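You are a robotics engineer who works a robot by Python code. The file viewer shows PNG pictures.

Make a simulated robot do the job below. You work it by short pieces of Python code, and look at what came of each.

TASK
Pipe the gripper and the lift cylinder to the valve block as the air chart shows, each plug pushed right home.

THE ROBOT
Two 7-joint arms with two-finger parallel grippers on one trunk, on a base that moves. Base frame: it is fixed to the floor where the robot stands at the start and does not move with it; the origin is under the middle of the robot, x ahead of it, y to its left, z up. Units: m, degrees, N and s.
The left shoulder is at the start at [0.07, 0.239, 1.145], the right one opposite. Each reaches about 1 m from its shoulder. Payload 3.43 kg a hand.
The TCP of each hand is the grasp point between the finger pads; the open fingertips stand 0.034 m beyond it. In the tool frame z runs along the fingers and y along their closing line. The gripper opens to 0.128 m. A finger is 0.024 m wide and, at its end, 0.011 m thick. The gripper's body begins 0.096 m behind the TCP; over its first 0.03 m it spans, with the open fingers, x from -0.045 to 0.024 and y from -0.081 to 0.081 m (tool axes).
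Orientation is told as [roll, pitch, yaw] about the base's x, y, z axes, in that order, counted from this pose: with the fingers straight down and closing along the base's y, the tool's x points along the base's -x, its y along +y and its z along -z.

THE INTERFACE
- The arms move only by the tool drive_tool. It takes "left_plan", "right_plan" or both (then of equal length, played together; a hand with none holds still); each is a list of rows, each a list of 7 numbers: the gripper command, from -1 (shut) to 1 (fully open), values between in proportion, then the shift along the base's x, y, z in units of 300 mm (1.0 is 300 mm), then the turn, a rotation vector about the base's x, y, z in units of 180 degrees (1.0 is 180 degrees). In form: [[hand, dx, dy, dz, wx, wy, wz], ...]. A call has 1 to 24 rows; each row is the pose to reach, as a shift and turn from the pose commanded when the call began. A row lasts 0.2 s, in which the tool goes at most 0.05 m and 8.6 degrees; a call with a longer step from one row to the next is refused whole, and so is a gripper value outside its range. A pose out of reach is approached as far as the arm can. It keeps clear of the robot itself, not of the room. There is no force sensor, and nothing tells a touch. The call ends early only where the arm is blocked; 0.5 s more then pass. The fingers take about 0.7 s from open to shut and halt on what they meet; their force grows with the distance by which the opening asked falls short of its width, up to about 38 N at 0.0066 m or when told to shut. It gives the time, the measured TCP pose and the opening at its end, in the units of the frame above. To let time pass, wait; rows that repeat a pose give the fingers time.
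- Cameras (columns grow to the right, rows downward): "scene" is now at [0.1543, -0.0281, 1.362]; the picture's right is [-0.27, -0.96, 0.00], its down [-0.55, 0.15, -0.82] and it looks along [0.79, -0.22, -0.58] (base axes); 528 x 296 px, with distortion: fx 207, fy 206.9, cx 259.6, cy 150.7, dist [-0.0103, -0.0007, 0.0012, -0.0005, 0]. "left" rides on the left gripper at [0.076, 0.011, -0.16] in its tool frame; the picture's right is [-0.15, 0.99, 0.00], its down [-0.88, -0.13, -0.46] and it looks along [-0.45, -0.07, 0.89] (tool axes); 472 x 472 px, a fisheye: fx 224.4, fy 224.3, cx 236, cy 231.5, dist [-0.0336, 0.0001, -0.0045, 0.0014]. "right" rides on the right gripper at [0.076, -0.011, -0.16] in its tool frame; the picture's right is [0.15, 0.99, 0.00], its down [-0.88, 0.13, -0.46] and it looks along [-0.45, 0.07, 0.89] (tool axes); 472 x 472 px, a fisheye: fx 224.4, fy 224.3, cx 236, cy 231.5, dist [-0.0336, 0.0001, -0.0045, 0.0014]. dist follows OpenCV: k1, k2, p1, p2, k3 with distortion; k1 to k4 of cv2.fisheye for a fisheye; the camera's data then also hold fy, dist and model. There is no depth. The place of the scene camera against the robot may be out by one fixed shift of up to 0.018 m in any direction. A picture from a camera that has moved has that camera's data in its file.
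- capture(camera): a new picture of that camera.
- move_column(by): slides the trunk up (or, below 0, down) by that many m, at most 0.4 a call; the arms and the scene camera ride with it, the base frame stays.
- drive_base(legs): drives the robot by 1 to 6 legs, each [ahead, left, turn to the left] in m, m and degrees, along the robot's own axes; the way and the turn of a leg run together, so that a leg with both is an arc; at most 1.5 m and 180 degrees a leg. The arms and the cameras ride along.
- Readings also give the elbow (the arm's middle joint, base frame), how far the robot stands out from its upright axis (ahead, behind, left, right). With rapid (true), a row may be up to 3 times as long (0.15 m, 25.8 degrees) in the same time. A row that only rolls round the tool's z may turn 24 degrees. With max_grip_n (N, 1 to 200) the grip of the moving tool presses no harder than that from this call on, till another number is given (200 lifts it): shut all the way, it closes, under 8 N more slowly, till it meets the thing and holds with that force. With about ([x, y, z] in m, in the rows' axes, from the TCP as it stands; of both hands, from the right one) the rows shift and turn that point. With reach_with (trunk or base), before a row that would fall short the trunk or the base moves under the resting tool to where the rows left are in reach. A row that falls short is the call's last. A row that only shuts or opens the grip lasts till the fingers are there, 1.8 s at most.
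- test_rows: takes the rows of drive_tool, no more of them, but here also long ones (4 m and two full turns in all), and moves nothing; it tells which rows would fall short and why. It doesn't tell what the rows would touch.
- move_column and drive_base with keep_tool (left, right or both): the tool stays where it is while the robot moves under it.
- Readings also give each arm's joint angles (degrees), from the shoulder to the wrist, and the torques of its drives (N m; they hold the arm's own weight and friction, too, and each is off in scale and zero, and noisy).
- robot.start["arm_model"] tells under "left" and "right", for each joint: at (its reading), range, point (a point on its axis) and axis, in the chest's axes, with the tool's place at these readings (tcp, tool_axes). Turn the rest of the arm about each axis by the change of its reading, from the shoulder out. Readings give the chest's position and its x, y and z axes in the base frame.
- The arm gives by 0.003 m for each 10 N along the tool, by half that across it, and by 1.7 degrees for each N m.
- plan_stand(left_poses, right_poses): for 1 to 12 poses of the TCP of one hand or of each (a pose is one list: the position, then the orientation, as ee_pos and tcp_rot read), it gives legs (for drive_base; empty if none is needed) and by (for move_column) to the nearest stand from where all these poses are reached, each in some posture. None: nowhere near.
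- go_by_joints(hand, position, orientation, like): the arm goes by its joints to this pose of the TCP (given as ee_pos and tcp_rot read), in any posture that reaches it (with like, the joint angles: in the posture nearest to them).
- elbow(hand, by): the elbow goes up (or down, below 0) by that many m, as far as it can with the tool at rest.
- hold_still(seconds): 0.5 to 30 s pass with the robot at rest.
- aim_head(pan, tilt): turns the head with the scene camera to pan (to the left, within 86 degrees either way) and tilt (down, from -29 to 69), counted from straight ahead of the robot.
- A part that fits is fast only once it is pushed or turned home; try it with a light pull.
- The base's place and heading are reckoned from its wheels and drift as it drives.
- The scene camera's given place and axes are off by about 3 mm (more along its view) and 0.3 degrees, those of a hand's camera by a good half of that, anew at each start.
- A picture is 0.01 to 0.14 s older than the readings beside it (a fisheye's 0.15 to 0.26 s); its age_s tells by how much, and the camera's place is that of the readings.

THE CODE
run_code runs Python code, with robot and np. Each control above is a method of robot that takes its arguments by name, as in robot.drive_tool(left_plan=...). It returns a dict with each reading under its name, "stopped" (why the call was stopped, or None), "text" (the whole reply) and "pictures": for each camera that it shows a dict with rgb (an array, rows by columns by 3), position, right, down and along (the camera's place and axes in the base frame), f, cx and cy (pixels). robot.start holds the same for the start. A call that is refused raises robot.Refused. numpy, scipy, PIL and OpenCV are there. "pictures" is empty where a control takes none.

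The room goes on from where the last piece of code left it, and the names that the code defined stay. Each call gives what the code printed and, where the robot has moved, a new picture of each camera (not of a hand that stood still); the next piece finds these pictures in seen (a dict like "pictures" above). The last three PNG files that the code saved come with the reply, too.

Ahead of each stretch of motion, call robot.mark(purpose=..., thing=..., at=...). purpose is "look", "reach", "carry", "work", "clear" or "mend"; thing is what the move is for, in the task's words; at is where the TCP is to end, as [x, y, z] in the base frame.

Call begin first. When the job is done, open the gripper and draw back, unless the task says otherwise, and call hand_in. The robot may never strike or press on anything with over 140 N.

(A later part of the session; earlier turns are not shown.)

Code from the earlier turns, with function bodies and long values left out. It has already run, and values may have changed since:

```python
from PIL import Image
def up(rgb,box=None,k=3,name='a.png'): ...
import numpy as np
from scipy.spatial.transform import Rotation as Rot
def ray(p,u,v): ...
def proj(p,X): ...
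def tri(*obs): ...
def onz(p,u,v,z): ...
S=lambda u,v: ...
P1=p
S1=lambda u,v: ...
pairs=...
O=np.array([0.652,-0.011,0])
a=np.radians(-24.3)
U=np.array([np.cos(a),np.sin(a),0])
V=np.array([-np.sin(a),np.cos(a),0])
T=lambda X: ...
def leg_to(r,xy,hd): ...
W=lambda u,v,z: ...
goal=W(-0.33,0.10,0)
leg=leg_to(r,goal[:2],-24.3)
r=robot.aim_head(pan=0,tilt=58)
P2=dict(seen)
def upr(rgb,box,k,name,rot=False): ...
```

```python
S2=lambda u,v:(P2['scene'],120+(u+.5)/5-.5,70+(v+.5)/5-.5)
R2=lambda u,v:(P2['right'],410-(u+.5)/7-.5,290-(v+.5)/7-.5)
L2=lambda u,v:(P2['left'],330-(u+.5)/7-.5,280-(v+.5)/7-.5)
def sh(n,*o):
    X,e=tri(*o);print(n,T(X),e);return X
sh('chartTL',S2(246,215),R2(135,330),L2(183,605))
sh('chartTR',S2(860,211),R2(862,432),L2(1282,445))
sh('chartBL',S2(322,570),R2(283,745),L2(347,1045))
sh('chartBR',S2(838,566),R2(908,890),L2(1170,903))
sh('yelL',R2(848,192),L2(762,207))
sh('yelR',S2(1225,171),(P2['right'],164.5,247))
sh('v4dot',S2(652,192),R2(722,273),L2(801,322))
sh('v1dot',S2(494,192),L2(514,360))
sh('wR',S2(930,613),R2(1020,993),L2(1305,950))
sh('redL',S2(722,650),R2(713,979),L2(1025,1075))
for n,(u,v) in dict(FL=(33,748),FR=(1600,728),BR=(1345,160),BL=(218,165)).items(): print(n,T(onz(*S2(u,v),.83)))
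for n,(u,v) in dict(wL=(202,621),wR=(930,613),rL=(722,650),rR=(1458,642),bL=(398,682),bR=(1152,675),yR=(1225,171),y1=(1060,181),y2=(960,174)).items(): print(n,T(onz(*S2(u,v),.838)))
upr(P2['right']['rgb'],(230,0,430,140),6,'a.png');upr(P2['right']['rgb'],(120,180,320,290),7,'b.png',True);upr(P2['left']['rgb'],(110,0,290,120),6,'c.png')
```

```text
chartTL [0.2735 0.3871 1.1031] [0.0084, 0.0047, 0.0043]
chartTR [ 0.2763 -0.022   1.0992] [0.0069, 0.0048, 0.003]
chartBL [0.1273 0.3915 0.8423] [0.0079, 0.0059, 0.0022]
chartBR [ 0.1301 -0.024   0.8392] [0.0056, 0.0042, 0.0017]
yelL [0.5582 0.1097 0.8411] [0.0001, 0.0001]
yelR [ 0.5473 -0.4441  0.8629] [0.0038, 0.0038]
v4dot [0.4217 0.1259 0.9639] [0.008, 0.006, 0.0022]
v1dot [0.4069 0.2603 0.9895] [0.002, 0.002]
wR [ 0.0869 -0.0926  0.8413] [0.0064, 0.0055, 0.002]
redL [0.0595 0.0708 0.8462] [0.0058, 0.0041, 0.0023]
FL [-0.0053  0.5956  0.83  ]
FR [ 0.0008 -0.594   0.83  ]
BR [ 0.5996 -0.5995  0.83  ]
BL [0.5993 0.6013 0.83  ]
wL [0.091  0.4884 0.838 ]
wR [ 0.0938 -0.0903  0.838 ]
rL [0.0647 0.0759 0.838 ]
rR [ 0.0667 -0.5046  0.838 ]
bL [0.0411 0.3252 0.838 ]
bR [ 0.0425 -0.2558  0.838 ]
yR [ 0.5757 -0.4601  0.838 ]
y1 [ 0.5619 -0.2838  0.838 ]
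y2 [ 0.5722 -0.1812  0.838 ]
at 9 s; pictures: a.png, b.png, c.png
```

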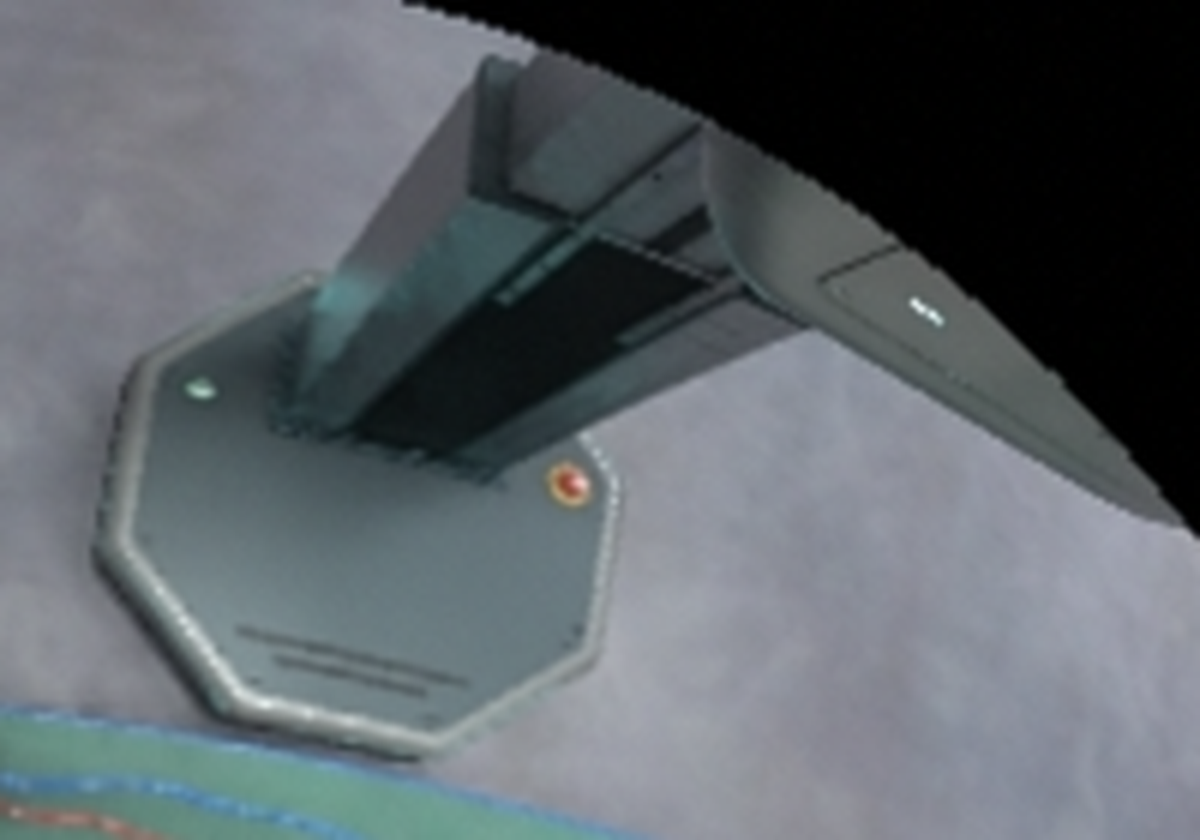

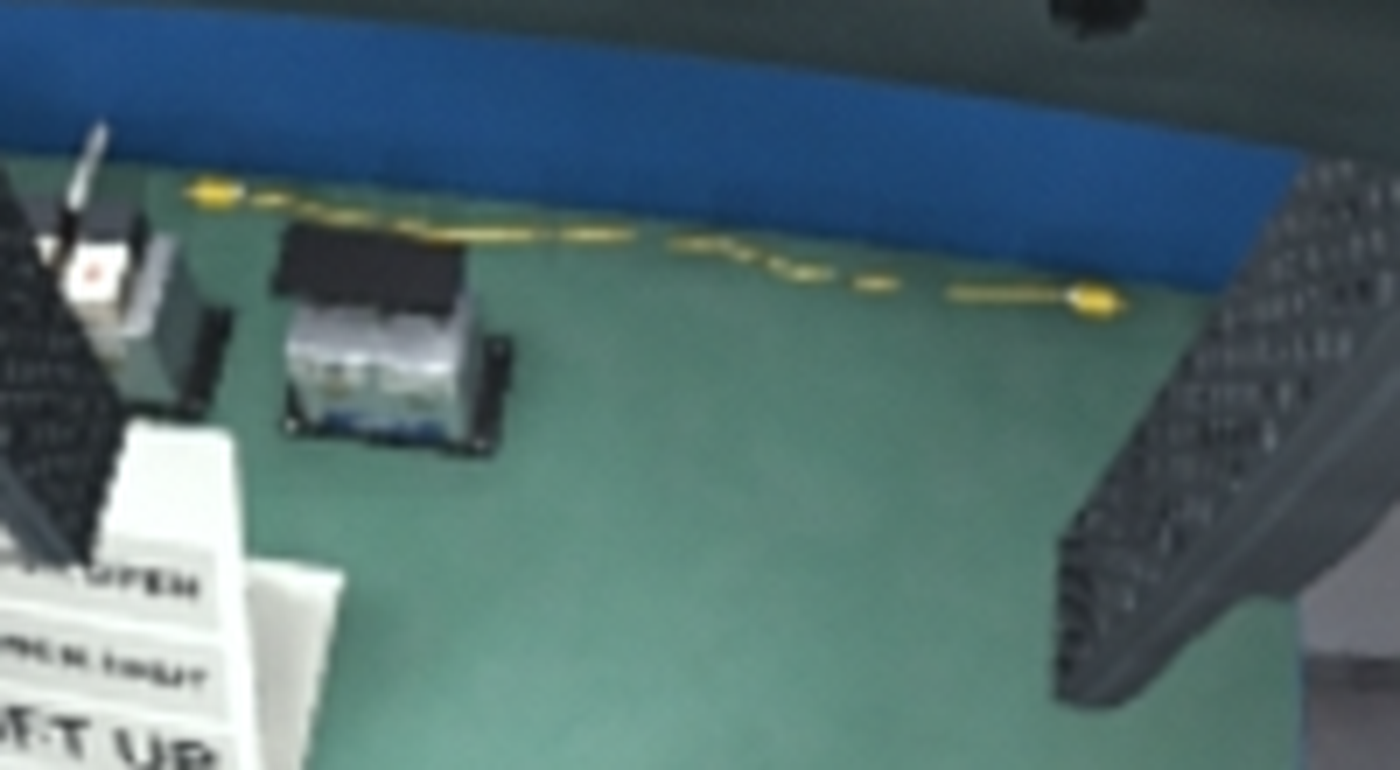

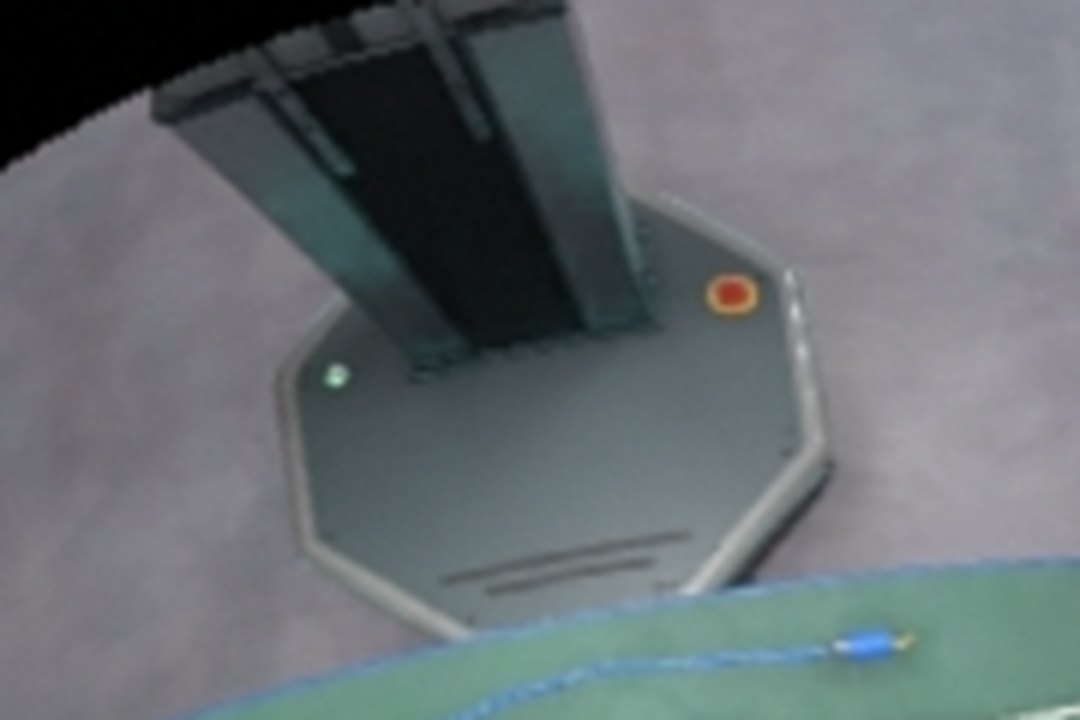

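```python
from scipy.optimize import least_squares
from scipy.spatial.transform import Slerp
obs=dict(chartTL=[S2(246,215),R2(135,330),L2(183,605)],chartTR=[S2(860,211),R2(862,432),L2(1282,445)],chartBL=[S2(322,570),R2(283,745),L2(347,1045)],chartBR=[S2(838,566),R2(908,890),L2(1170,903)],v4=[S2(652,192),R2(722,273),L2(801,322)],wR=[S2(930,613),R2(1020,993),L2(1305,950)],redL=[S2(722,650),R2(713,979),L2(1025,1075)],
 wL=[S2(202,621),R2(163,774),(P2['left'],302.3,117)],bL=[S2(398,682),R2(338,915),(P2['left'],254,107.3)],rR=[S2(1458,642),(P2['right'],156,131),(P2['left'],67.5,166.5)],bR=[S2(1152,675),(P2['right'],222,128.5),(P2['left'],108,144)])
def shf(p,d): q=dict(p);q['position']=np.array(p['position'])+d;return q
def res(x):
    out=[]
    for i,(n,o) in enumerate(obs.items()):
        X=x[3+3*i:6+3*i]
        for p,u,v in o:
            q=shf(p,x[:3]) if p['model']!='fisheye' else p
            out+=list(proj(q,X)-[u,v])
    return np.array(out)
x0=np.concatenate([np.zeros(3)]+[tri(*o)[0] for o in obs.values()])
f=least_squares(res,x0);print('shift',f.x[:3],f.x[:3]@U,f.x[:3]@V,'rms',np.sqrt(np.mean(f.fun**2)))
SOFF=f.x[:3].copy()
for i,n in enumerate(obs): print(n,T(f.x[3+3*i:6+3*i]))
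# column
Rc=lambda u,v:(P2['right'],230+(u+.5)/6-.5,(v+.5)/6-.5);Lc=lambda u,v:(P2['left'],110+(u+.5)/6-.5,(v+.5)/6-.5)
sh('colR',Rc(275,428),Lc(412,380));sh('colL',Rc(500,480),Lc(660,325));sh('colstep',Rc(475,195),Lc(165,122));sh('basefront',Rc(245,700),Lc(460,635))
print('base',T(np.array(r['robot x, y, heading'][:2]+[0])))
R0=np.diag([-1.,1,-1])
def Rof(rpy): return Rot.from_euler('xyz',rpy,degrees=True).as_matrix()@R0
def rpyof(R): return Rot.from_matrix(R@R0).as_euler('xyz',degrees=True)
RT=np.stack([U,V,[0,0,1.]],1)
def ori(yaw=0,pitch=0,roll=0):
    # table-relative; pitch>0 leans the fingers toward the plug tip (-tool x); roll about the plug axis
    return RT@Rot.from_euler('z',yaw,degrees=True).as_matrix()@Rot.from_euler('x',roll,degrees=True).as_matrix()@Rot.from_euler('y',-pitch,degrees=True).as_matrix()@R0
print(RT.T@ori(0,20)[:,2], RT.T@ori(-90,0,28)[:,2], RT.T@ori(90,0,28)[:,2])
def fk(hand,q,rd):
    m=robot.start['arm_model'][hand];Rm=np.eye(3);t=np.zeros(3);pts=[]
    for a0,qq,pt,ax in zip(m['at'],q,m['point'],m['axis']):
        pt=np.array(pt);pts.append(Rm@pt+t)
        Rj=Rot.from_rotvec(np.array(ax)/np.linalg.norm(ax)*np.radians(qq-a0)).as_matrix()
        t=Rm@(pt-Rj@pt)+t;Rm=Rm@Rj
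    C=np.array(rd['chest axes']).T;c=np.array(rd['chest position'])
    return C@(Rm@np.array(m['tcp'])+t)+c, C@Rm@np.array(m['tool_axes']).T, [C@p+c for p in pts]
for h in('left','right'):
    a_,b_,c_=fk(h,r[h+'_joint angles'],r);print(a_,r[h+'_ee_pos'],rpyof(b_),c_[3],r[h+'_elbow'])
```

```text
shift [-0.0045 -0.0055 -0.0133] -0.0018588493711018017 -0.006925895180556444 rms 0.4213826280959075
chartTL [0.2753 0.3866 1.0943]
chartTR [ 0.276  -0.0249  1.0927]
chartBL [0.1267 0.3902 0.8353]
chartBR [ 0.1288 -0.0263  0.8336]
v4 [0.4231 0.1237 0.9558]
wR [ 0.0854 -0.095   0.8357]
redL [0.058  0.0684 0.8417]
wL [0.0837 0.4749 0.8413]
bL [0.0353 0.3142 0.8375]
rR [ 0.0627 -0.5087  0.825 ]
bR [ 0.0382 -0.258   0.823 ]
colR [-0.3852 -0.0251  0.2781] [0.0016, 0.0016]
colL [-0.3974  0.2229  0.2546] [0.0026, 0.0026]
colstep [-0.3959 -0.0166  0.9247] [0.0002, 0.0002]
basefront [-0.0811 -0.0147  0.3069] [0.0041, 0.0041]
base [-0.333   0.0966  0.    ]
[ 0.342  -0.     -0.9397] [ 0.4695  0.     -0.8829] [-0.4695  0.     -0.8829]
[0.8988 0.132  1.4558] [0.9013, 0.1304, 1.4528] [  0.0204  -0.183  -24.5637] [0.9702 0.4245 1.5376] [0.9674, 0.4262, 1.5377]
[ 0.6557 -0.2299  1.5073] [0.6587, -0.2322, 1.5041] [  0.0849  -0.1176 -24.7074] [ 0.4357 -0.4314  1.5831] [0.4354, -0.4302, 1.5825]
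at 9 s; pictures: none, as the robot has not moved
```

```python
Z=0.825
last=r
def pose(hand,rd=None):
    rd=rd or last
    return np.array(rd[hand+'_ee_pos']),Rof(rd[hand+'_tcp_rot'])
def rowof(g,p,R,p0,R0_):
    return [float(g)]+((p-p0)/0.3).tolist()+(Rot.from_matrix(R@R0_.T).as_rotvec()/np.pi).tolist()
def test(hand,wps,base=None):
    p0,Ra=pose(hand);d=np.zeros(3)
    if base is not None: d=np.array(last['robot x, y, heading'][:2]+[0])-W(base[0],base[1],0)
    rows=[rowof(0,W(*p)+d,R,p0,Ra) for p,R in wps]
    return robot.test_rows(**{hand+'_plan':rows})['text']
b1=(-0.15,0.05)
print(test('right',[((0.50,-0.38,1.05),ori(0,25)),((0.56,-0.38,0.86),ori(0,25)),((0.44,-0.38,0.86),ori(0,25)),((0.35,-0.2,1.25),ori(45,0,10)),((0.31,0.18,1.16),ori(90,0,-30)),((0.256,0.18,1.058),ori(90,0,-30)),((0.256,-0.38,1.09),ori(90,0,-30))],b1))
print(test('right',[((0.50,-0.38,1.05),ori(0,25)),((0.56,-0.38,0.86),ori(0,25)),((0.44,-0.38,0.86),ori(0,25)),((0.35,-0.2,1.25),ori(-45,0,10)),((0.31,0.18,1.16),ori(-90,0,-30)),((0.256,0.18,1.058),ori(-90,0,-30)),((0.256,-0.38,1.09),ori(-90,0,-30)),((0.33,-0.38,1.18),ori(-90,0,-30)),((0.47,-0.42,1.05),ori(-80,0,0)),((0.47,-0.42,0.86),ori(-80,0,0)),((0.47,-0.35,1.2),ori(-60,20,0)),((0.47,-0.2,1.6),ori(0,70,0))],b1))
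print(RT.T@ori(90,0,-30)[:,2],RT.T@ori(-90,0,-30)[:,2])
```

```text
right hand would fall short: row 7 (row 7: joint 4 at its end (1 is at the shoulder); short by 0.334 m and 0.0 degrees; another posture of the arm reaches the last pose; with reach_with the robot looks for a place from which the rows are in reach)
every row is in reach
[ 0.5   -0.    -0.866] [-0.5   -0.    -0.866]
at 9 s; pictures: scene
```

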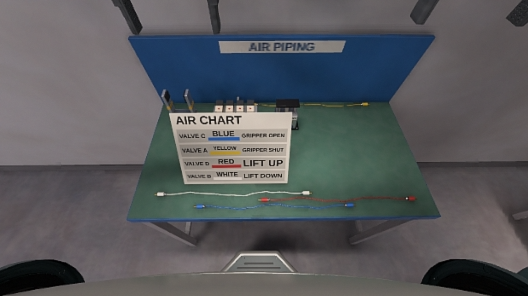

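```python
grip={'left':1.0,'right':1.0}
def gw(w): return float(np.clip(2*w/0.128-1,-1,1))
def path(hand,wps,v=0.04,w=7.0,blend=True):
    # wps: (table pos, R, grip or None); returns list of (g,p,R), smooth through the way points
    p0,Ra=pose(hand);P=[p0]+[W(*a[0]) for a in wps];Rs=[Ra]+[a[1] for a in wps];G=[grip[hand]]
    for a in wps: G.append(a[2] if len(a)>2 and a[2] is not None else G[-1])
    t=[0]
    for i in range(len(wps)):
        vv=wps[i][3] if len(wps[i])>3 else v
        t.append(t[-1]+max(np.linalg.norm(P[i+1]-P[i])/vv,np.degrees(Rot.from_matrix(Rs[i+1]@Rs[i].T).magnitude())/w,1.0))
    n=int(np.ceil(t[-1]-1e-6));t=np.array(t)*n/t[-1];sl=Slerp(t,Rot.from_matrix(np.array(Rs)));P=np.array(P)
    out=[]
    for k in range(1,n+1):
        ts=np.clip(np.array([k-.8,k,k+.8]) if (blend and k<n) else np.array([k*1.]),0,t[-1])
        p=np.array([np.interp(ts,t,P[:,j]).mean() for j in range(3)])
        out.append((float(np.interp(k,t,G)),p,sl(ts).mean().as_matrix()))
    return out
def brief(rd,h='right'):
    p,R=pose(h,rd);e=Rot.from_matrix(RT.T@R@R0).as_euler('yxz',degrees=True)
    print(h,'T',T(p),'yaw,pitch,roll',np.round([e[2],-e[0],e[1]],1),'w',rd[h+'_grip_width'],'q',rd[h+'_joint angles'],'elb',T(np.array(rd[h+'_elbow'])).round(2),'stop',rd['stopped'],'t',rd['clock'])
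def play(plans,**kw):
    global last
    n=max(len(x) for x in plans.values());plans={h:x+[x[-1]]*(n-len(x)) for h,x in plans.items()}
    ref={h:pose(h) for h in plans};k=int(np.ceil(n/24));sz=int(np.ceil(n/k))
    for i in range(0,n,sz):
        a={h+'_plan':[rowof(g,p,R,*ref[h]) for g,p,R in x[i:i+sz]] for h,x in plans.items()}
        last=robot.drive_tool(**a,**kw)
        for h,x in plans.items():
            g,p,R=x[min(i+sz,n)-1];ref[h]=(p,R);grip[h]=g
        if last['stopped']: print('STOPPED',last['stopped']);break
    for h in plans: brief(last,h)
    return last
def check(hand,pl):
    p0,Ra=pose(hand);idx=np.unique(np.linspace(0,len(pl)-1,min(24,len(pl))).round().astype(int))
    t=robot.test_rows(**{hand+'_plan':[rowof(*pl[i],p0,Ra) for i in idx]})['text'];print(hand,len(pl),t);return 'every row is in reach' in t
def mv(hand,wps,v=0.04,w=7.0,blend=True,**kw):
    pl=path(hand,wps,v,w,blend)
    if check(hand,pl): return play({hand:pl},**kw)
def mark(purpose,thing,p): robot.mark(purpose=purpose,thing=thing,at=[round(float(x),4) for x in W(*p)])
def snap(c='right'):
    robot_r=robot.capture(camera=c);p=robot_r['pictures'][c]
    p['tcp']=pose(c,robot_r) if c!='scene' and c+'_ee_pos' in robot_r else None
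    if c=='scene': p=shf(p,soff())
    return p
def soff(): return SOFF
mark('reach','yellow tube',(0.50,-0.36,1.0))
last=robot.drive_base(legs=[leg_to(last,W(-0.15,0.05,0)[:2],-24.3)]);print(last['stopped'],T(np.array(last['robot x, y, heading'][:2]+[0])),last['robot x, y, heading'])
pl=path('left',[((0.16,0.55,1.36),ori(0,0))]);pr=path('right',[((0.36,-0.31,1.25),ori(0,15),0),((0.49,-0.36,0.99),ori(0,25),-1)])
if check('left',pl) and check('right',pr): play({'left':pl,'right':pr})
```

```text
None [-0.1489  0.0522  0.    ] [0.5378, 0.0978, -24.3]
left 11 every row is in reach
right 15 every row is in reach
left T [0.158  0.5477 1.3601] yaw,pitch,roll [ 0.1 -0.1 -0.1] w 0.1282 q [109.9, 96.3, -77.5, 131.9, -68.8, 114.9, -139.9] elb [-0.09  0.72  1.45] stop None t 15.9
right T [ 0.4912 -0.3582  0.9871] yaw,pitch,roll [ 0.1 24.9 -0.1] w 0.0 q [71.9, 59.5, -102.8, 99.1, -128.4, 47.9, -122.7] elb [ 0.15 -0.54  1.36] stop None t 15.9
at 16 s; pictures: scene, right, left
```

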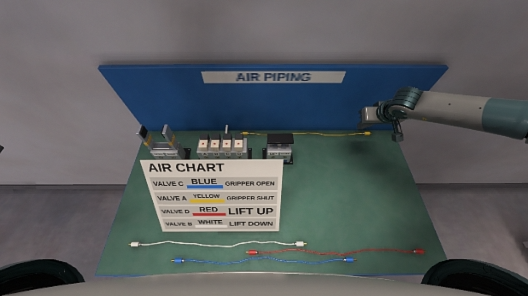

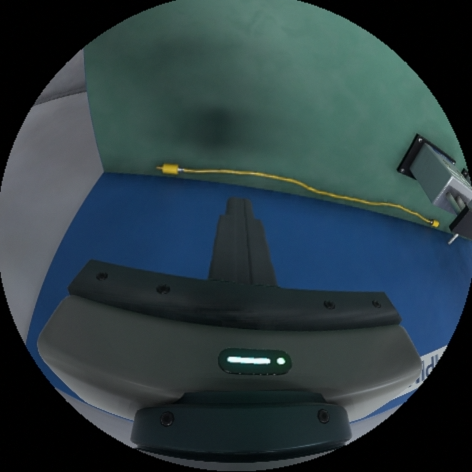

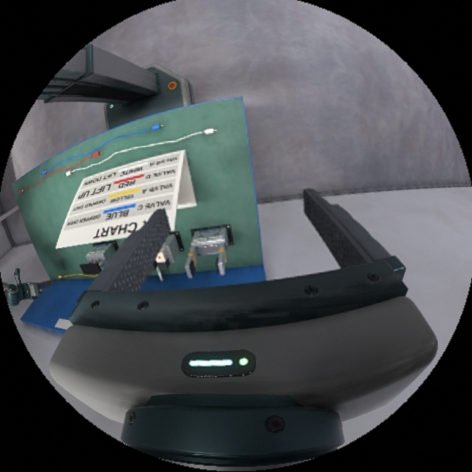

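```python
P3=dict(seen);P3['scene']=shf(P3['scene'],SOFF)
from PIL import ImageDraw
def zoom(p,box,k,name,marks=None,grid=10):
    im=Image.fromarray(p['rgb']).crop(box);im=im.resize((im.width*k,im.height*k),Image.BICUBIC);d=ImageDraw.Draw(im)
    if grid:
        for x in range(int(np.ceil(box[0]/grid))*grid,box[2],grid):
            X=(x-box[0]+.5)*k;d.line([X,0,X,8],fill=(255,255,0));d.text((X+2,8),str(x),fill=(255,255,0))
        for y in range(int(np.ceil(box[1]/grid))*grid,box[3],grid):
            Y=(y-box[1]+.5)*k;d.line([0,Y,8,Y],fill=(255,255,0));d.text((10,Y-5),str(y),fill=(255,255,0))
    for m in (marks if marks is not None else []):
        X=(m[0]-box[0]+.5)*k;Y=(m[1]-box[1]+.5)*k;d.ellipse([X-2,Y-2,X+2,Y+2],fill=(255,0,255))
    im.save(name)
zoom(P3['right'],(140,145,290,235),10,'a.png')
zoom(P3['scene'],(130,105,410,175),5,'b.png',grid=20)
zoom(P3['left'],(50,190,250,300),7,'c.png')
```

```text
at 16 s; pictures: a.png, b.png, c.png
```

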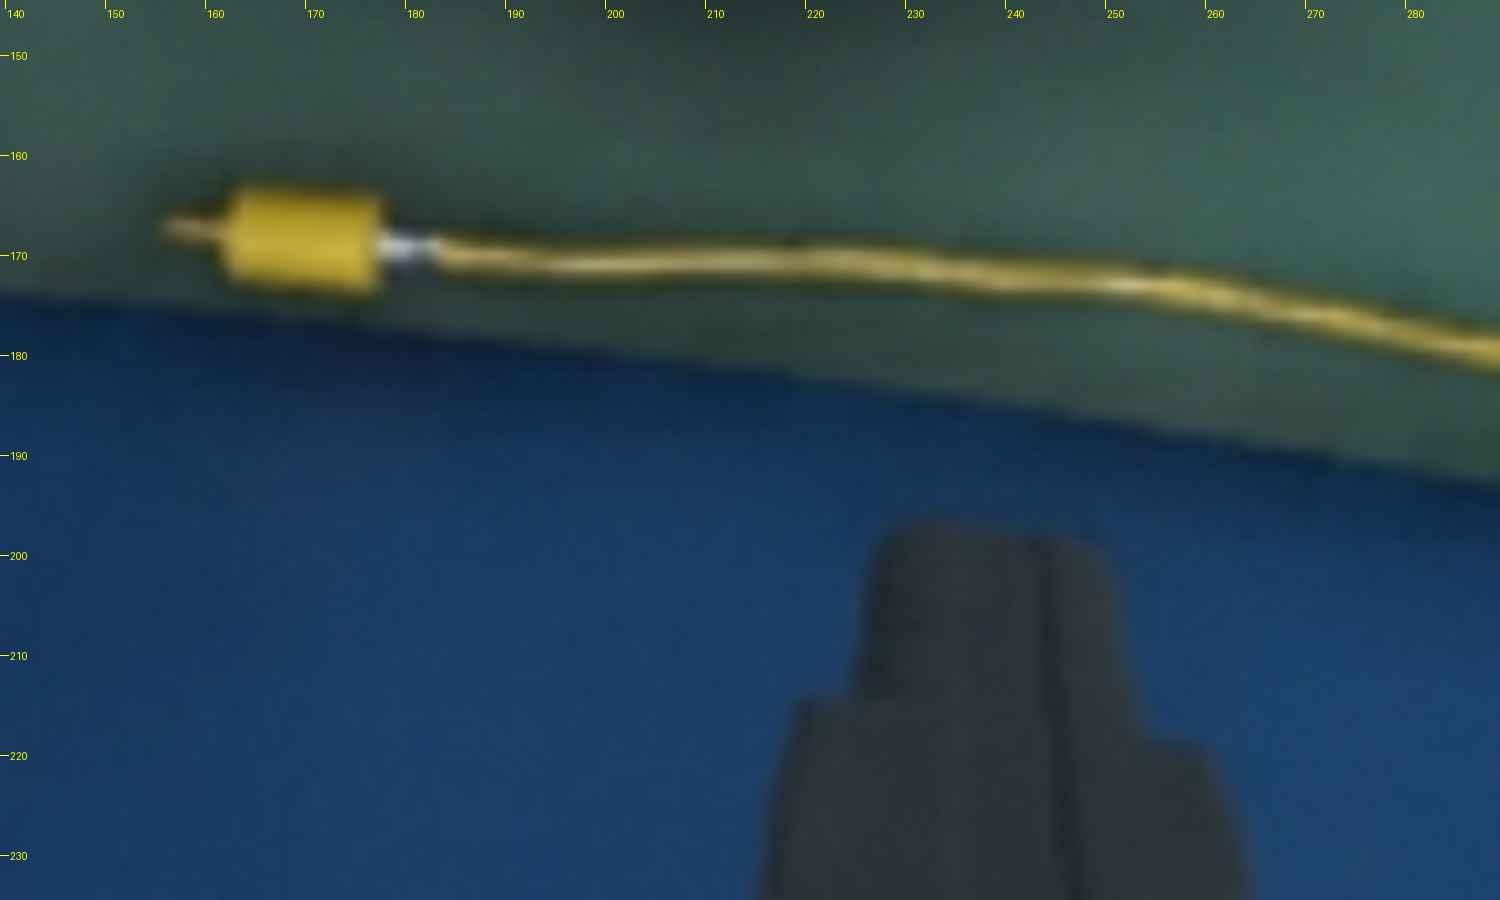

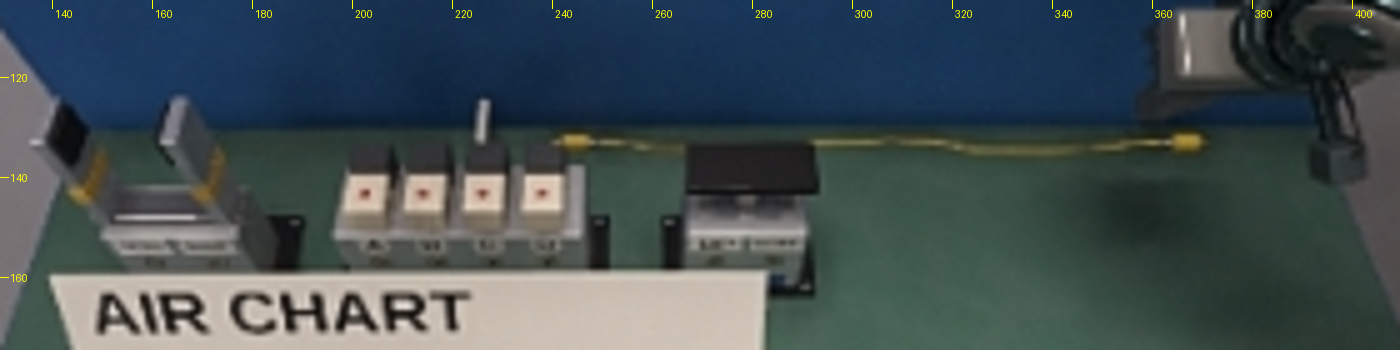

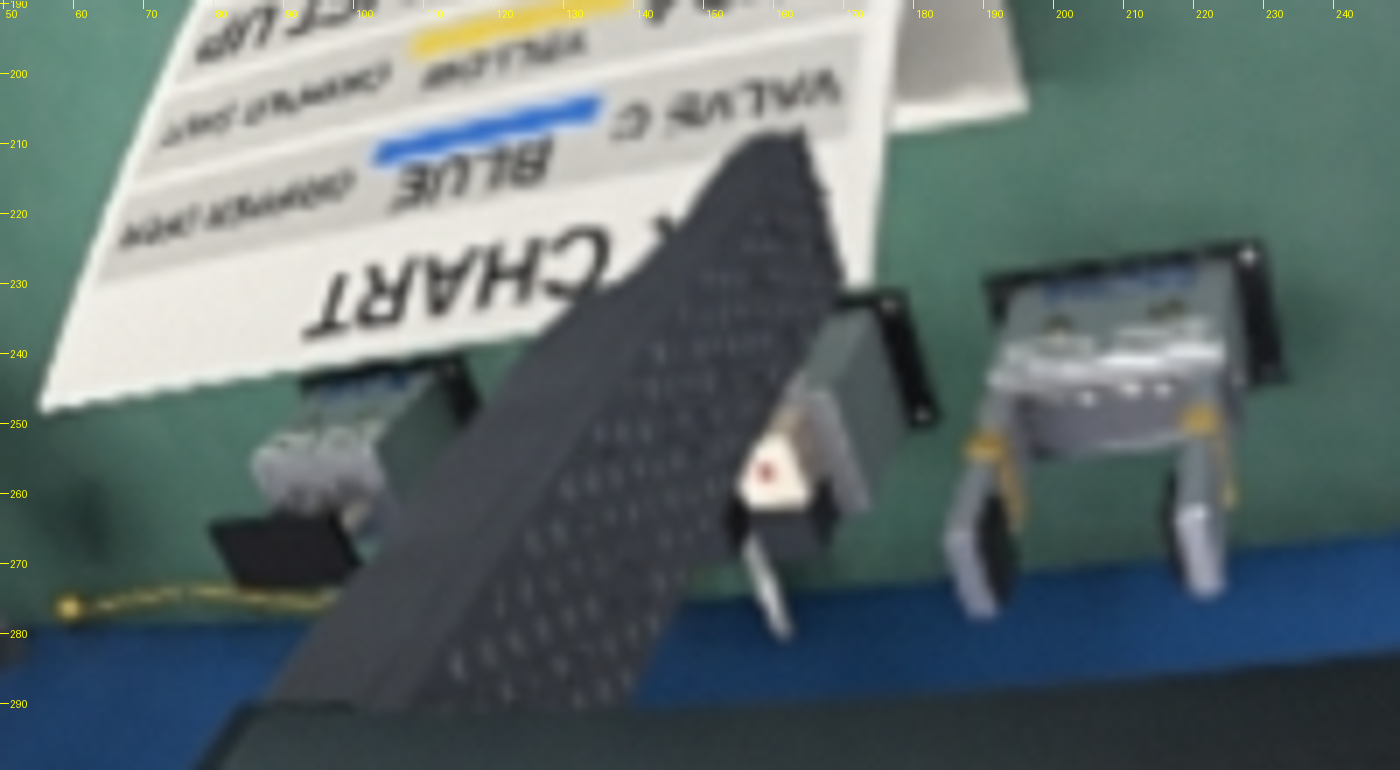

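```python
pr_,ps_,pl_=P3['right'],P3['scene'],P3['left']
sh('yelR',(pr_,169.7,168.5),(ps_,367,133));sh('yelR',(pr_,169.7,168.5),(pl_,59.3,276.3));sh('yelR',(pr_,169.7,168.5),(P2['right'],320-1096/7-.5,290-300/7-.5))
sh('yelL',(pr_,435.5,223.5),(ps_,244.7,132.6));sh('yelL',(pr_,435.5,223.5),L2(762,207),R2(848,192))
for zz in (0.825,0.83):
  print(zz)
  for n,(u,v) in dict(b0=(140,174),b1=(220,182.6),b2=(290,193),corner=(104.5,171)).items(): print(n,T(onz(pr_,u,v,zz)))
  for n,(u,v) in dict(t0=(190,170.3),t1=(220,170.4),t2=(255,173.3),t3=(289,179.8)).items(): print(n,T(onz(pr_,u,v,zz+.003)))
  for n,(u,v) in dict(tip=(155.7,167),f=(162,167.8),b=(177.5,169),fer=(183.3,169.4),s0=(170,163.6),s1=(170,173.4)).items(): print(n,T(onz(pr_,u,v,zz+.009)))
p,R=pose('right');print([proj(pr_,p+R@np.array(x)) for x in ([.012,-.011,.034],[.012,.011,.034],[.012,0,.034],[0,0,.034],[.012,0,0])])
zoom(pr_,(380,120,472,260),8,'a.png')
```

```text
yelR [ 0.5676 -0.4643  0.8282] [0.0016, 0.0016]
yelR [ 0.5545 -0.4589  0.8427] [0.0001, 0.0001]
yelR [ 0.5653 -0.4637  0.8286] [0.0, 0.0]
yelL [0.5616 0.1117 0.836 ] [0.0029, 0.0029]
yelL [0.5598 0.1099 0.8368] [0.002, 0.0013, 0.0015]
0.825
b0 [ 0.585  -0.5198  0.825 ]
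b1 [ 0.5849 -0.3828  0.825 ]
b2 [ 0.5831 -0.2677  0.825 ]
corner [ 0.5833 -0.5934  0.825 ]
t0 [ 0.5652 -0.431   0.828 ]
t1 [ 0.5584 -0.3848  0.828 ]
t2 [ 0.554  -0.3323  0.828 ]
t3 [ 0.5547 -0.2785  0.828 ]
tip [ 0.5606 -0.485   0.834 ]
f [ 0.5611 -0.4745  0.834 ]
b [ 0.5606 -0.4493  0.834 ]
fer [ 0.5602 -0.4401  0.834 ]
s0 [ 0.5517 -0.4609  0.834 ]
s1 [ 0.5707 -0.4619  0.834 ]
0.83
b0 [ 0.5808 -0.5171  0.83  ]
b1 [ 0.5807 -0.3826  0.83  ]
b2 [ 0.579  -0.2695  0.83  ]
corner [ 0.5792 -0.5893  0.83  ]
t0 [ 0.5614 -0.4299  0.833 ]
t1 [ 0.5546 -0.3846  0.833 ]
t2 [ 0.5503 -0.333   0.833 ]
t3 [ 0.551  -0.2802  0.833 ]
tip [ 0.5567 -0.4829  0.839 ]
f [ 0.5572 -0.4726  0.839 ]
b [ 0.5568 -0.4478  0.839 ]
fer [ 0.5564 -0.4388  0.839 ]
s0 [ 0.548  -0.4592  0.839 ]
s1 [ 0.5667 -0.4602  0.839 ]
[array([227.1567, 196.3581]), array([250.97  , 199.8183]), array([239.1061, 198.0588]), array([237.1063, 210.1062]), array([239.606 , 212.0026])]
at 16 s; pictures: a.png
```

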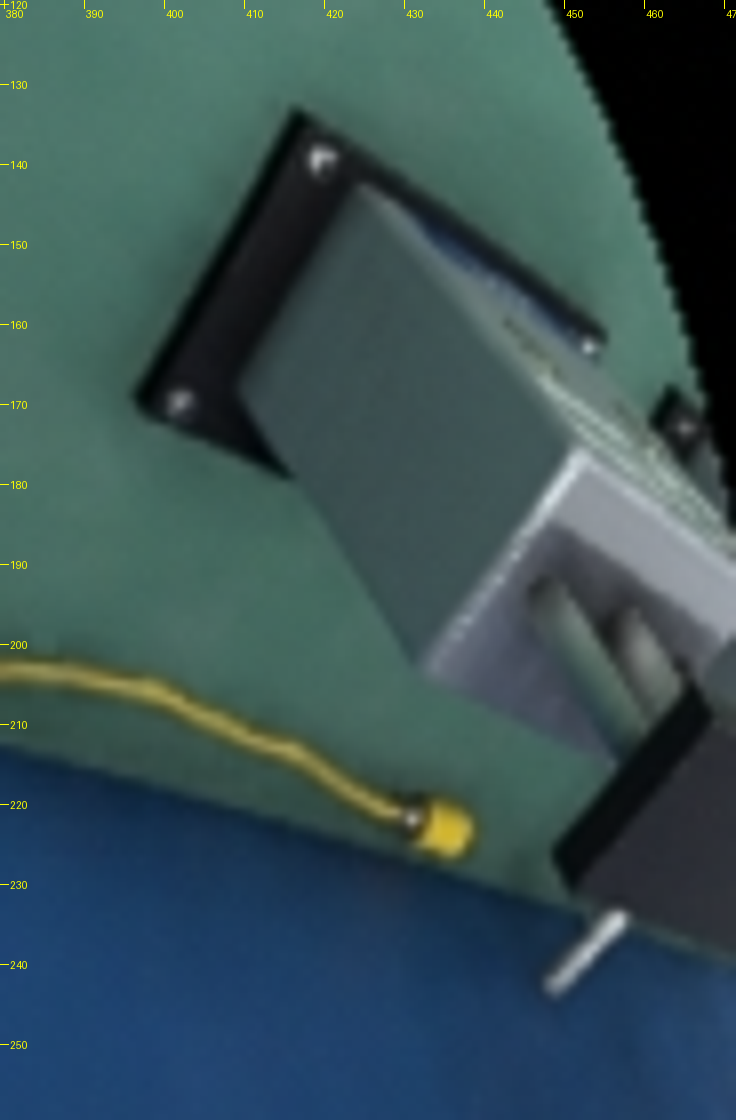

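```python
mark('reach','yellow tube',(0.555,-0.335,0.862))
mv('right',[((0.540,-0.335,0.895),ori(0,25))],v=0.025)
p4=snap()
zoom(p4,(110,150,290,240),8,'a.png');zoom(p4,(380,100,472,260),7,'b.png')
```

```text
right 5 every row is in reach
right T [ 0.5395 -0.3359  0.8973] yaw,pitch,roll [ 0.1 24.8 -0.1] w 0.0 q [65.3, 47.6, -103.7, 80.7, -128.6, 39.3, -123.8] elb [ 0.2  -0.49  1.3 ] stop None t 17.8
at 18 s; pictures: scene, right, a.png, b.png
```

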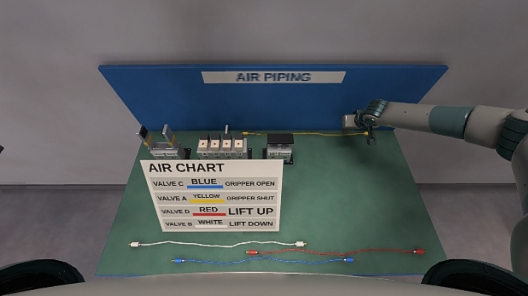

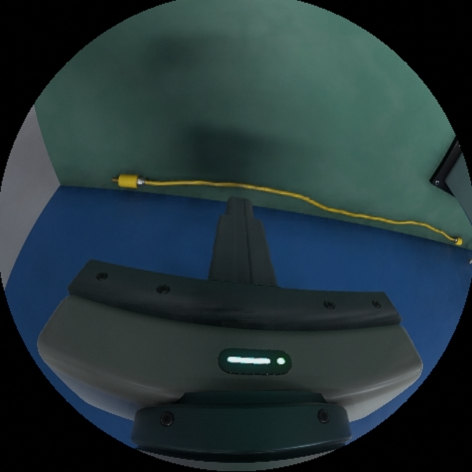

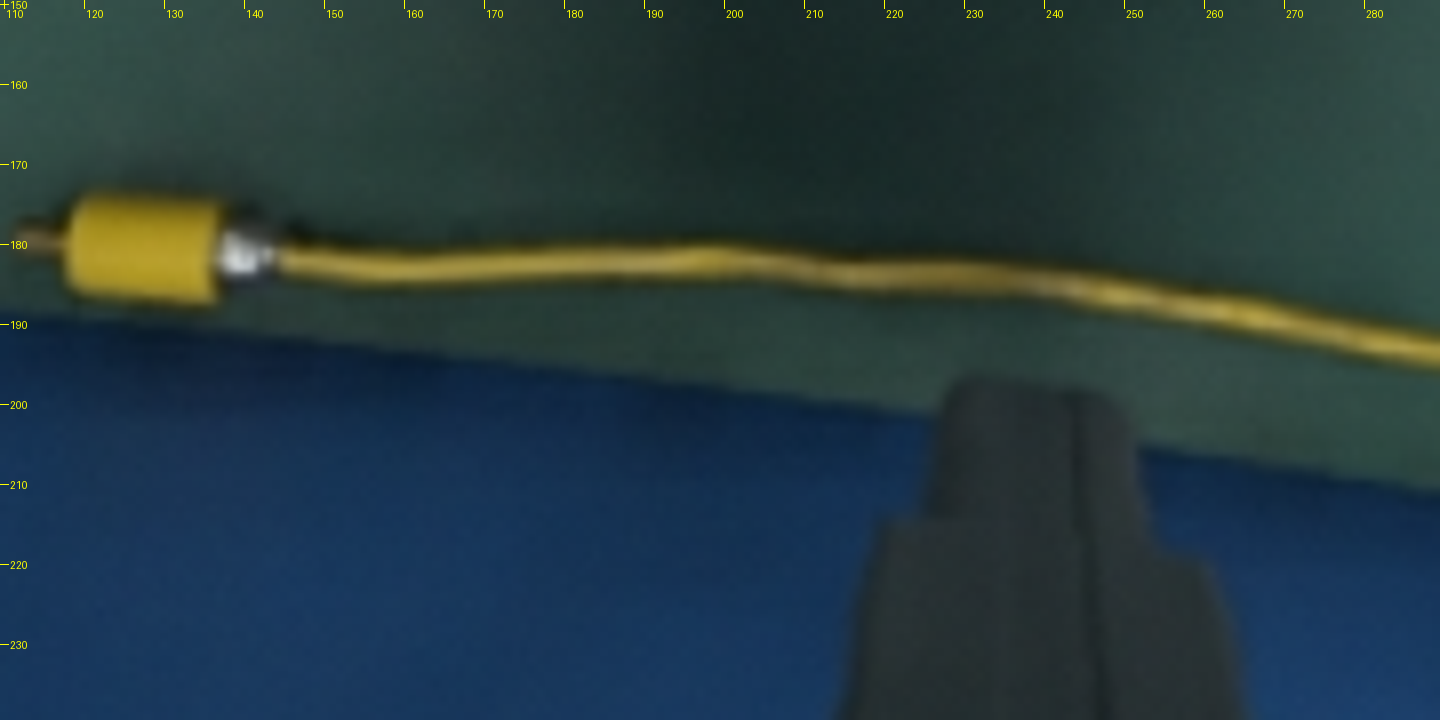

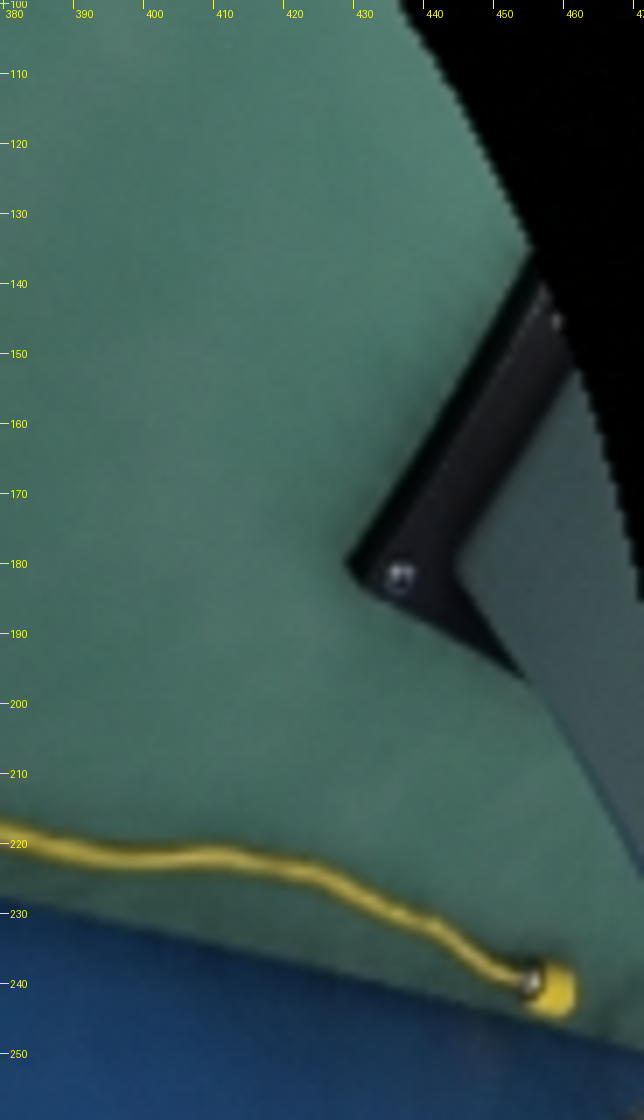

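```python
sh('plug',(pr_,169.7,168.5),(p4,127.4,180.7));sh('tip',(pr_,155.7,167),(p4,111,179.6));sh('fer',(pr_,183.3,169.4),(p4,144.3,181.8))
sh('corner',(pr_,104.5,171),(p4,60.5,185));sh('plate',(pr_,395.8,169),(p4,428.7,180));sh('screw',(pr_,402,169.7),(p4,436.8,181.8));sh('plugL',(pr_,435.3,223),(p4,458.6,241))
for zz in (0.82,0.825):
  print(zz)
  for n,(u,v) in dict(b1=(220,200.6),b2=(285,210.3)).items(): print(n,T(onz(p4,u,v,zz)))
  for n,(u,v) in dict(t1=(220,183.8),t2=(240,185.2),t3=(260,188.6),t4=(285,193.3)).items(): print(n,T(onz(p4,u,v,zz+.003)))
print(seen['scene']['position'],last['right_joint torques'])
```

```text
plug [ 0.562  -0.4622  0.8329] [0.0, 0.0]
tip [ 0.5621 -0.4856  0.8325] [0.0003, 0.0003]
fer [ 0.5616 -0.4405  0.8325] [0.0002, 0.0002]
corner [ 0.5854 -0.5946  0.8236] [0.0007, 0.0007]
plate [ 0.4803 -0.104   0.8254] [0.0005, 0.0005]
screw [ 0.4725 -0.0999  0.8352] [0.0007, 0.0007]
plugL [0.5613 0.1144 0.8317] [0.001, 0.001]
0.82
b1 [ 0.5894 -0.3536  0.82  ]
b2 [ 0.5893 -0.2736  0.82  ]
t1 [ 0.5608 -0.3557  0.823 ]
t2 [ 0.5588 -0.3339  0.823 ]
t3 [ 0.5592 -0.3116  0.823 ]
t4 [ 0.5599 -0.2827  0.823 ]
0.825
b1 [ 0.5845 -0.3534  0.825 ]
b2 [ 0.5844 -0.2755  0.825 ]
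t1 [ 0.5566 -0.3554  0.828 ]
t2 [ 0.5546 -0.3343  0.828 ]
t3 [ 0.5551 -0.3126  0.828 ]
t4 [ 0.5557 -0.2844  0.828 ]
[0.6593 0.0407 1.6234] [17.96, 6.74, 8.14, -0.39, -0.42, 0.04, -0.04]
at 18 s; pictures: none, as the robot has not moved
```

```python
Z=0.8235
mv('right',[((0.5555,-0.335,0.868),ori(0,25)),((0.557,-0.335,0.8595),ori(0,25))],v=0.012,blend=False)
print(last['right_joint torques'])
mark('work','yellow tube',(0.44,-0.39,0.8595))
mv('right',[((0.52,-0.345,0.8595),ori(0,25)),((0.44,-0.39,0.8595),ori(0,25))],v=0.016)
print(last['right_joint torques'])
```

```text
right 4 every row is in reach
right T [ 0.5549 -0.3365  0.8608] yaw,pitch,roll [-0.3 25.3  0.2] w 0.0 q [62.4, 43.1, -103.7, 71.2, -126.4, 34.4, -126.6] elb [ 0.21 -0.46  1.28] stop None t 19.2
[17.46, 6.41, 7.42, -0.5, -0.32, 0.07, 0.06]
right 8 every row is in reach
right T [ 0.4417 -0.3892  0.8586] yaw,pitch,roll [ 0.1 25.  -0.4] w 0.0 q [56.4, 57.9, -101.8, 89.9, -141.8, 35.6, -116.2] elb [ 0.13 -0.54  1.3 ] stop None t 21.3
[11.72, 9.41, 6.12, 0.67, 0.08, 0.31, -0.03]
at 21 s; pictures: scene, right
```

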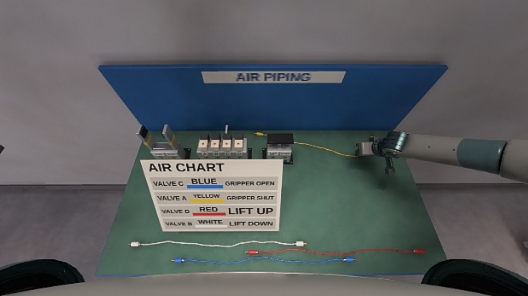

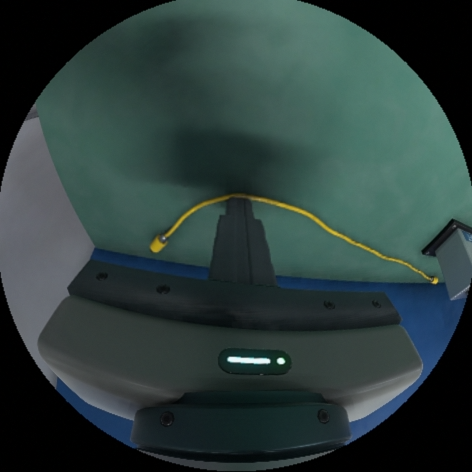

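```python
p5=snap();zoom(p5,(130,180,270,270),9,'a.png')
for n,(u,v) in dict(plug=(157,245),fer=(164,237.5),L=(435,281)).items(): print(n,T(onz(p5,u,v,Z+.009)))
```

```text
plug [ 0.5279 -0.4744  0.8325]
fer [ 0.5098 -0.463   0.8325]
L [0.5556 0.0496 0.8325]
at 21 s; pictures: a.png
```

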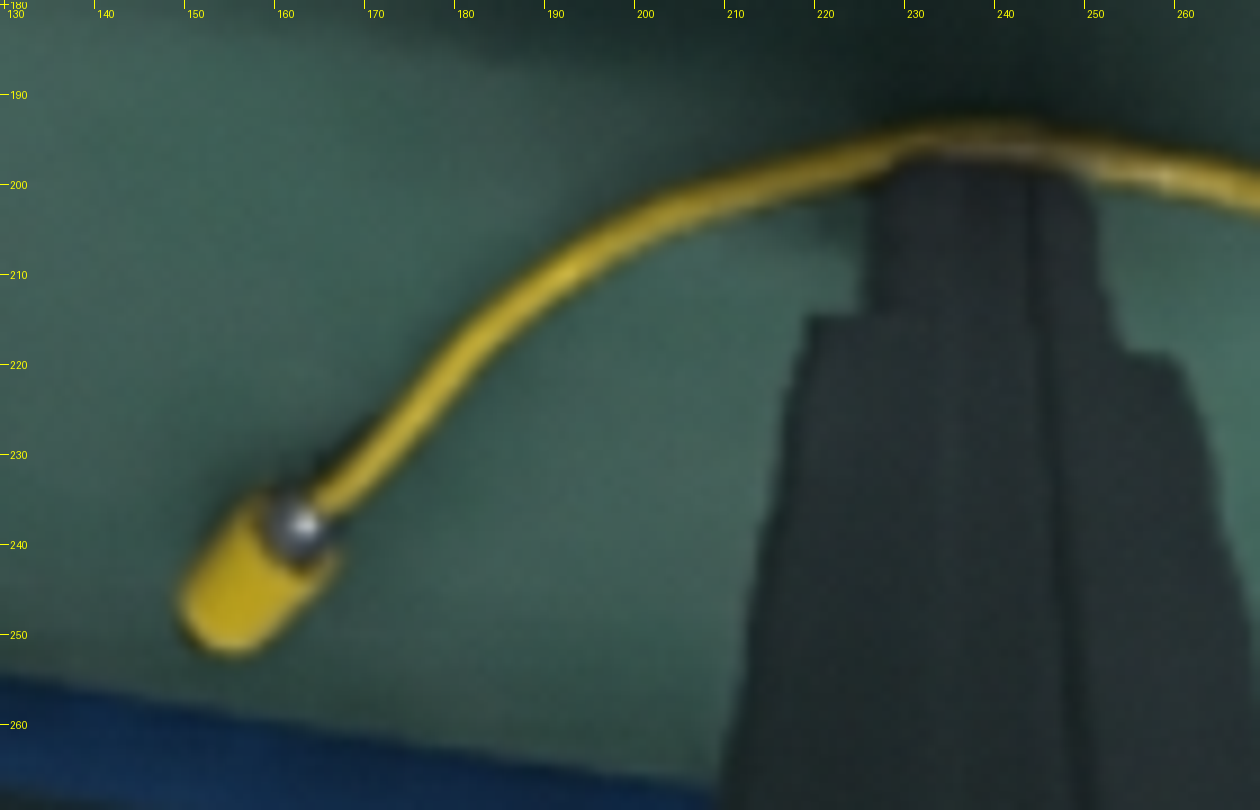

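```python
mark('work','yellow tube',(0.385,-0.395,0.8595))
mv('right',[((0.385,-0.395,0.8595),ori(0,25))],v=0.016)
p6=snap()
mark('reach','air chart',(0.258,0.181,1.06))
mv('right',[((0.40,-0.393,0.89),ori(0,25),-1,0.02),((0.40,-0.34,1.06),ori(-25,15,0),-0.6),((0.37,-0.10,1.21),ori(-70,0,-15),gw(0.06)),((0.335,0.13,1.20),ori(-90,0,-30)),((0.320,0.181,1.165),ori(-90,0,-30),None,0.025)])
p7=snap();ps=snap('scene')
Image.fromarray(p6['rgb']).save('a.png')
```

```text
right 4 every row is in reach
right T [ 0.3855 -0.395   0.8603] yaw,pitch,roll [ 0.1 25.2  0.2] w 0.0 q [52.0, 63.0, -101.0, 97.5, -150.3, 36.2, -109.4] elb [ 0.1  -0.56  1.3 ] stop None t 22.5
right 22 every row is in reach
right T [0.32   0.18   1.1637] yaw,pitch,roll [-90.   -0.1 -30.2] w 0.0599 q [81.0, -1.2, -88.8, 79.0, -69.5, 94.3, -8.9] elb [ 0.35 -0.15  1.38] stop None t 27.6
at 28 s; pictures: scene, right, a.png
```

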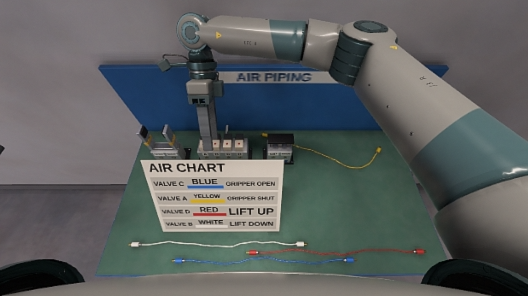

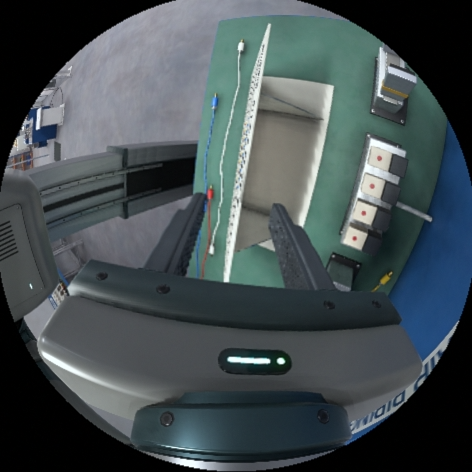

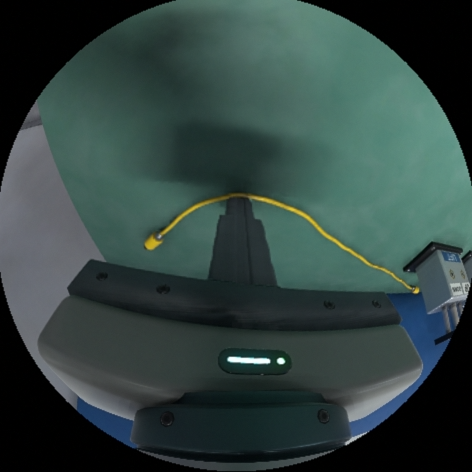

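```python
zoom(p7,(200,10,360,160),7,'a.png');zoom(p7,(190,150,350,300),7,'b.png');zoom(p7,(320,30,460,300),4,'c.png',grid=20)
```

```text
at 28 s; pictures: a.png, b.png, c.png
```

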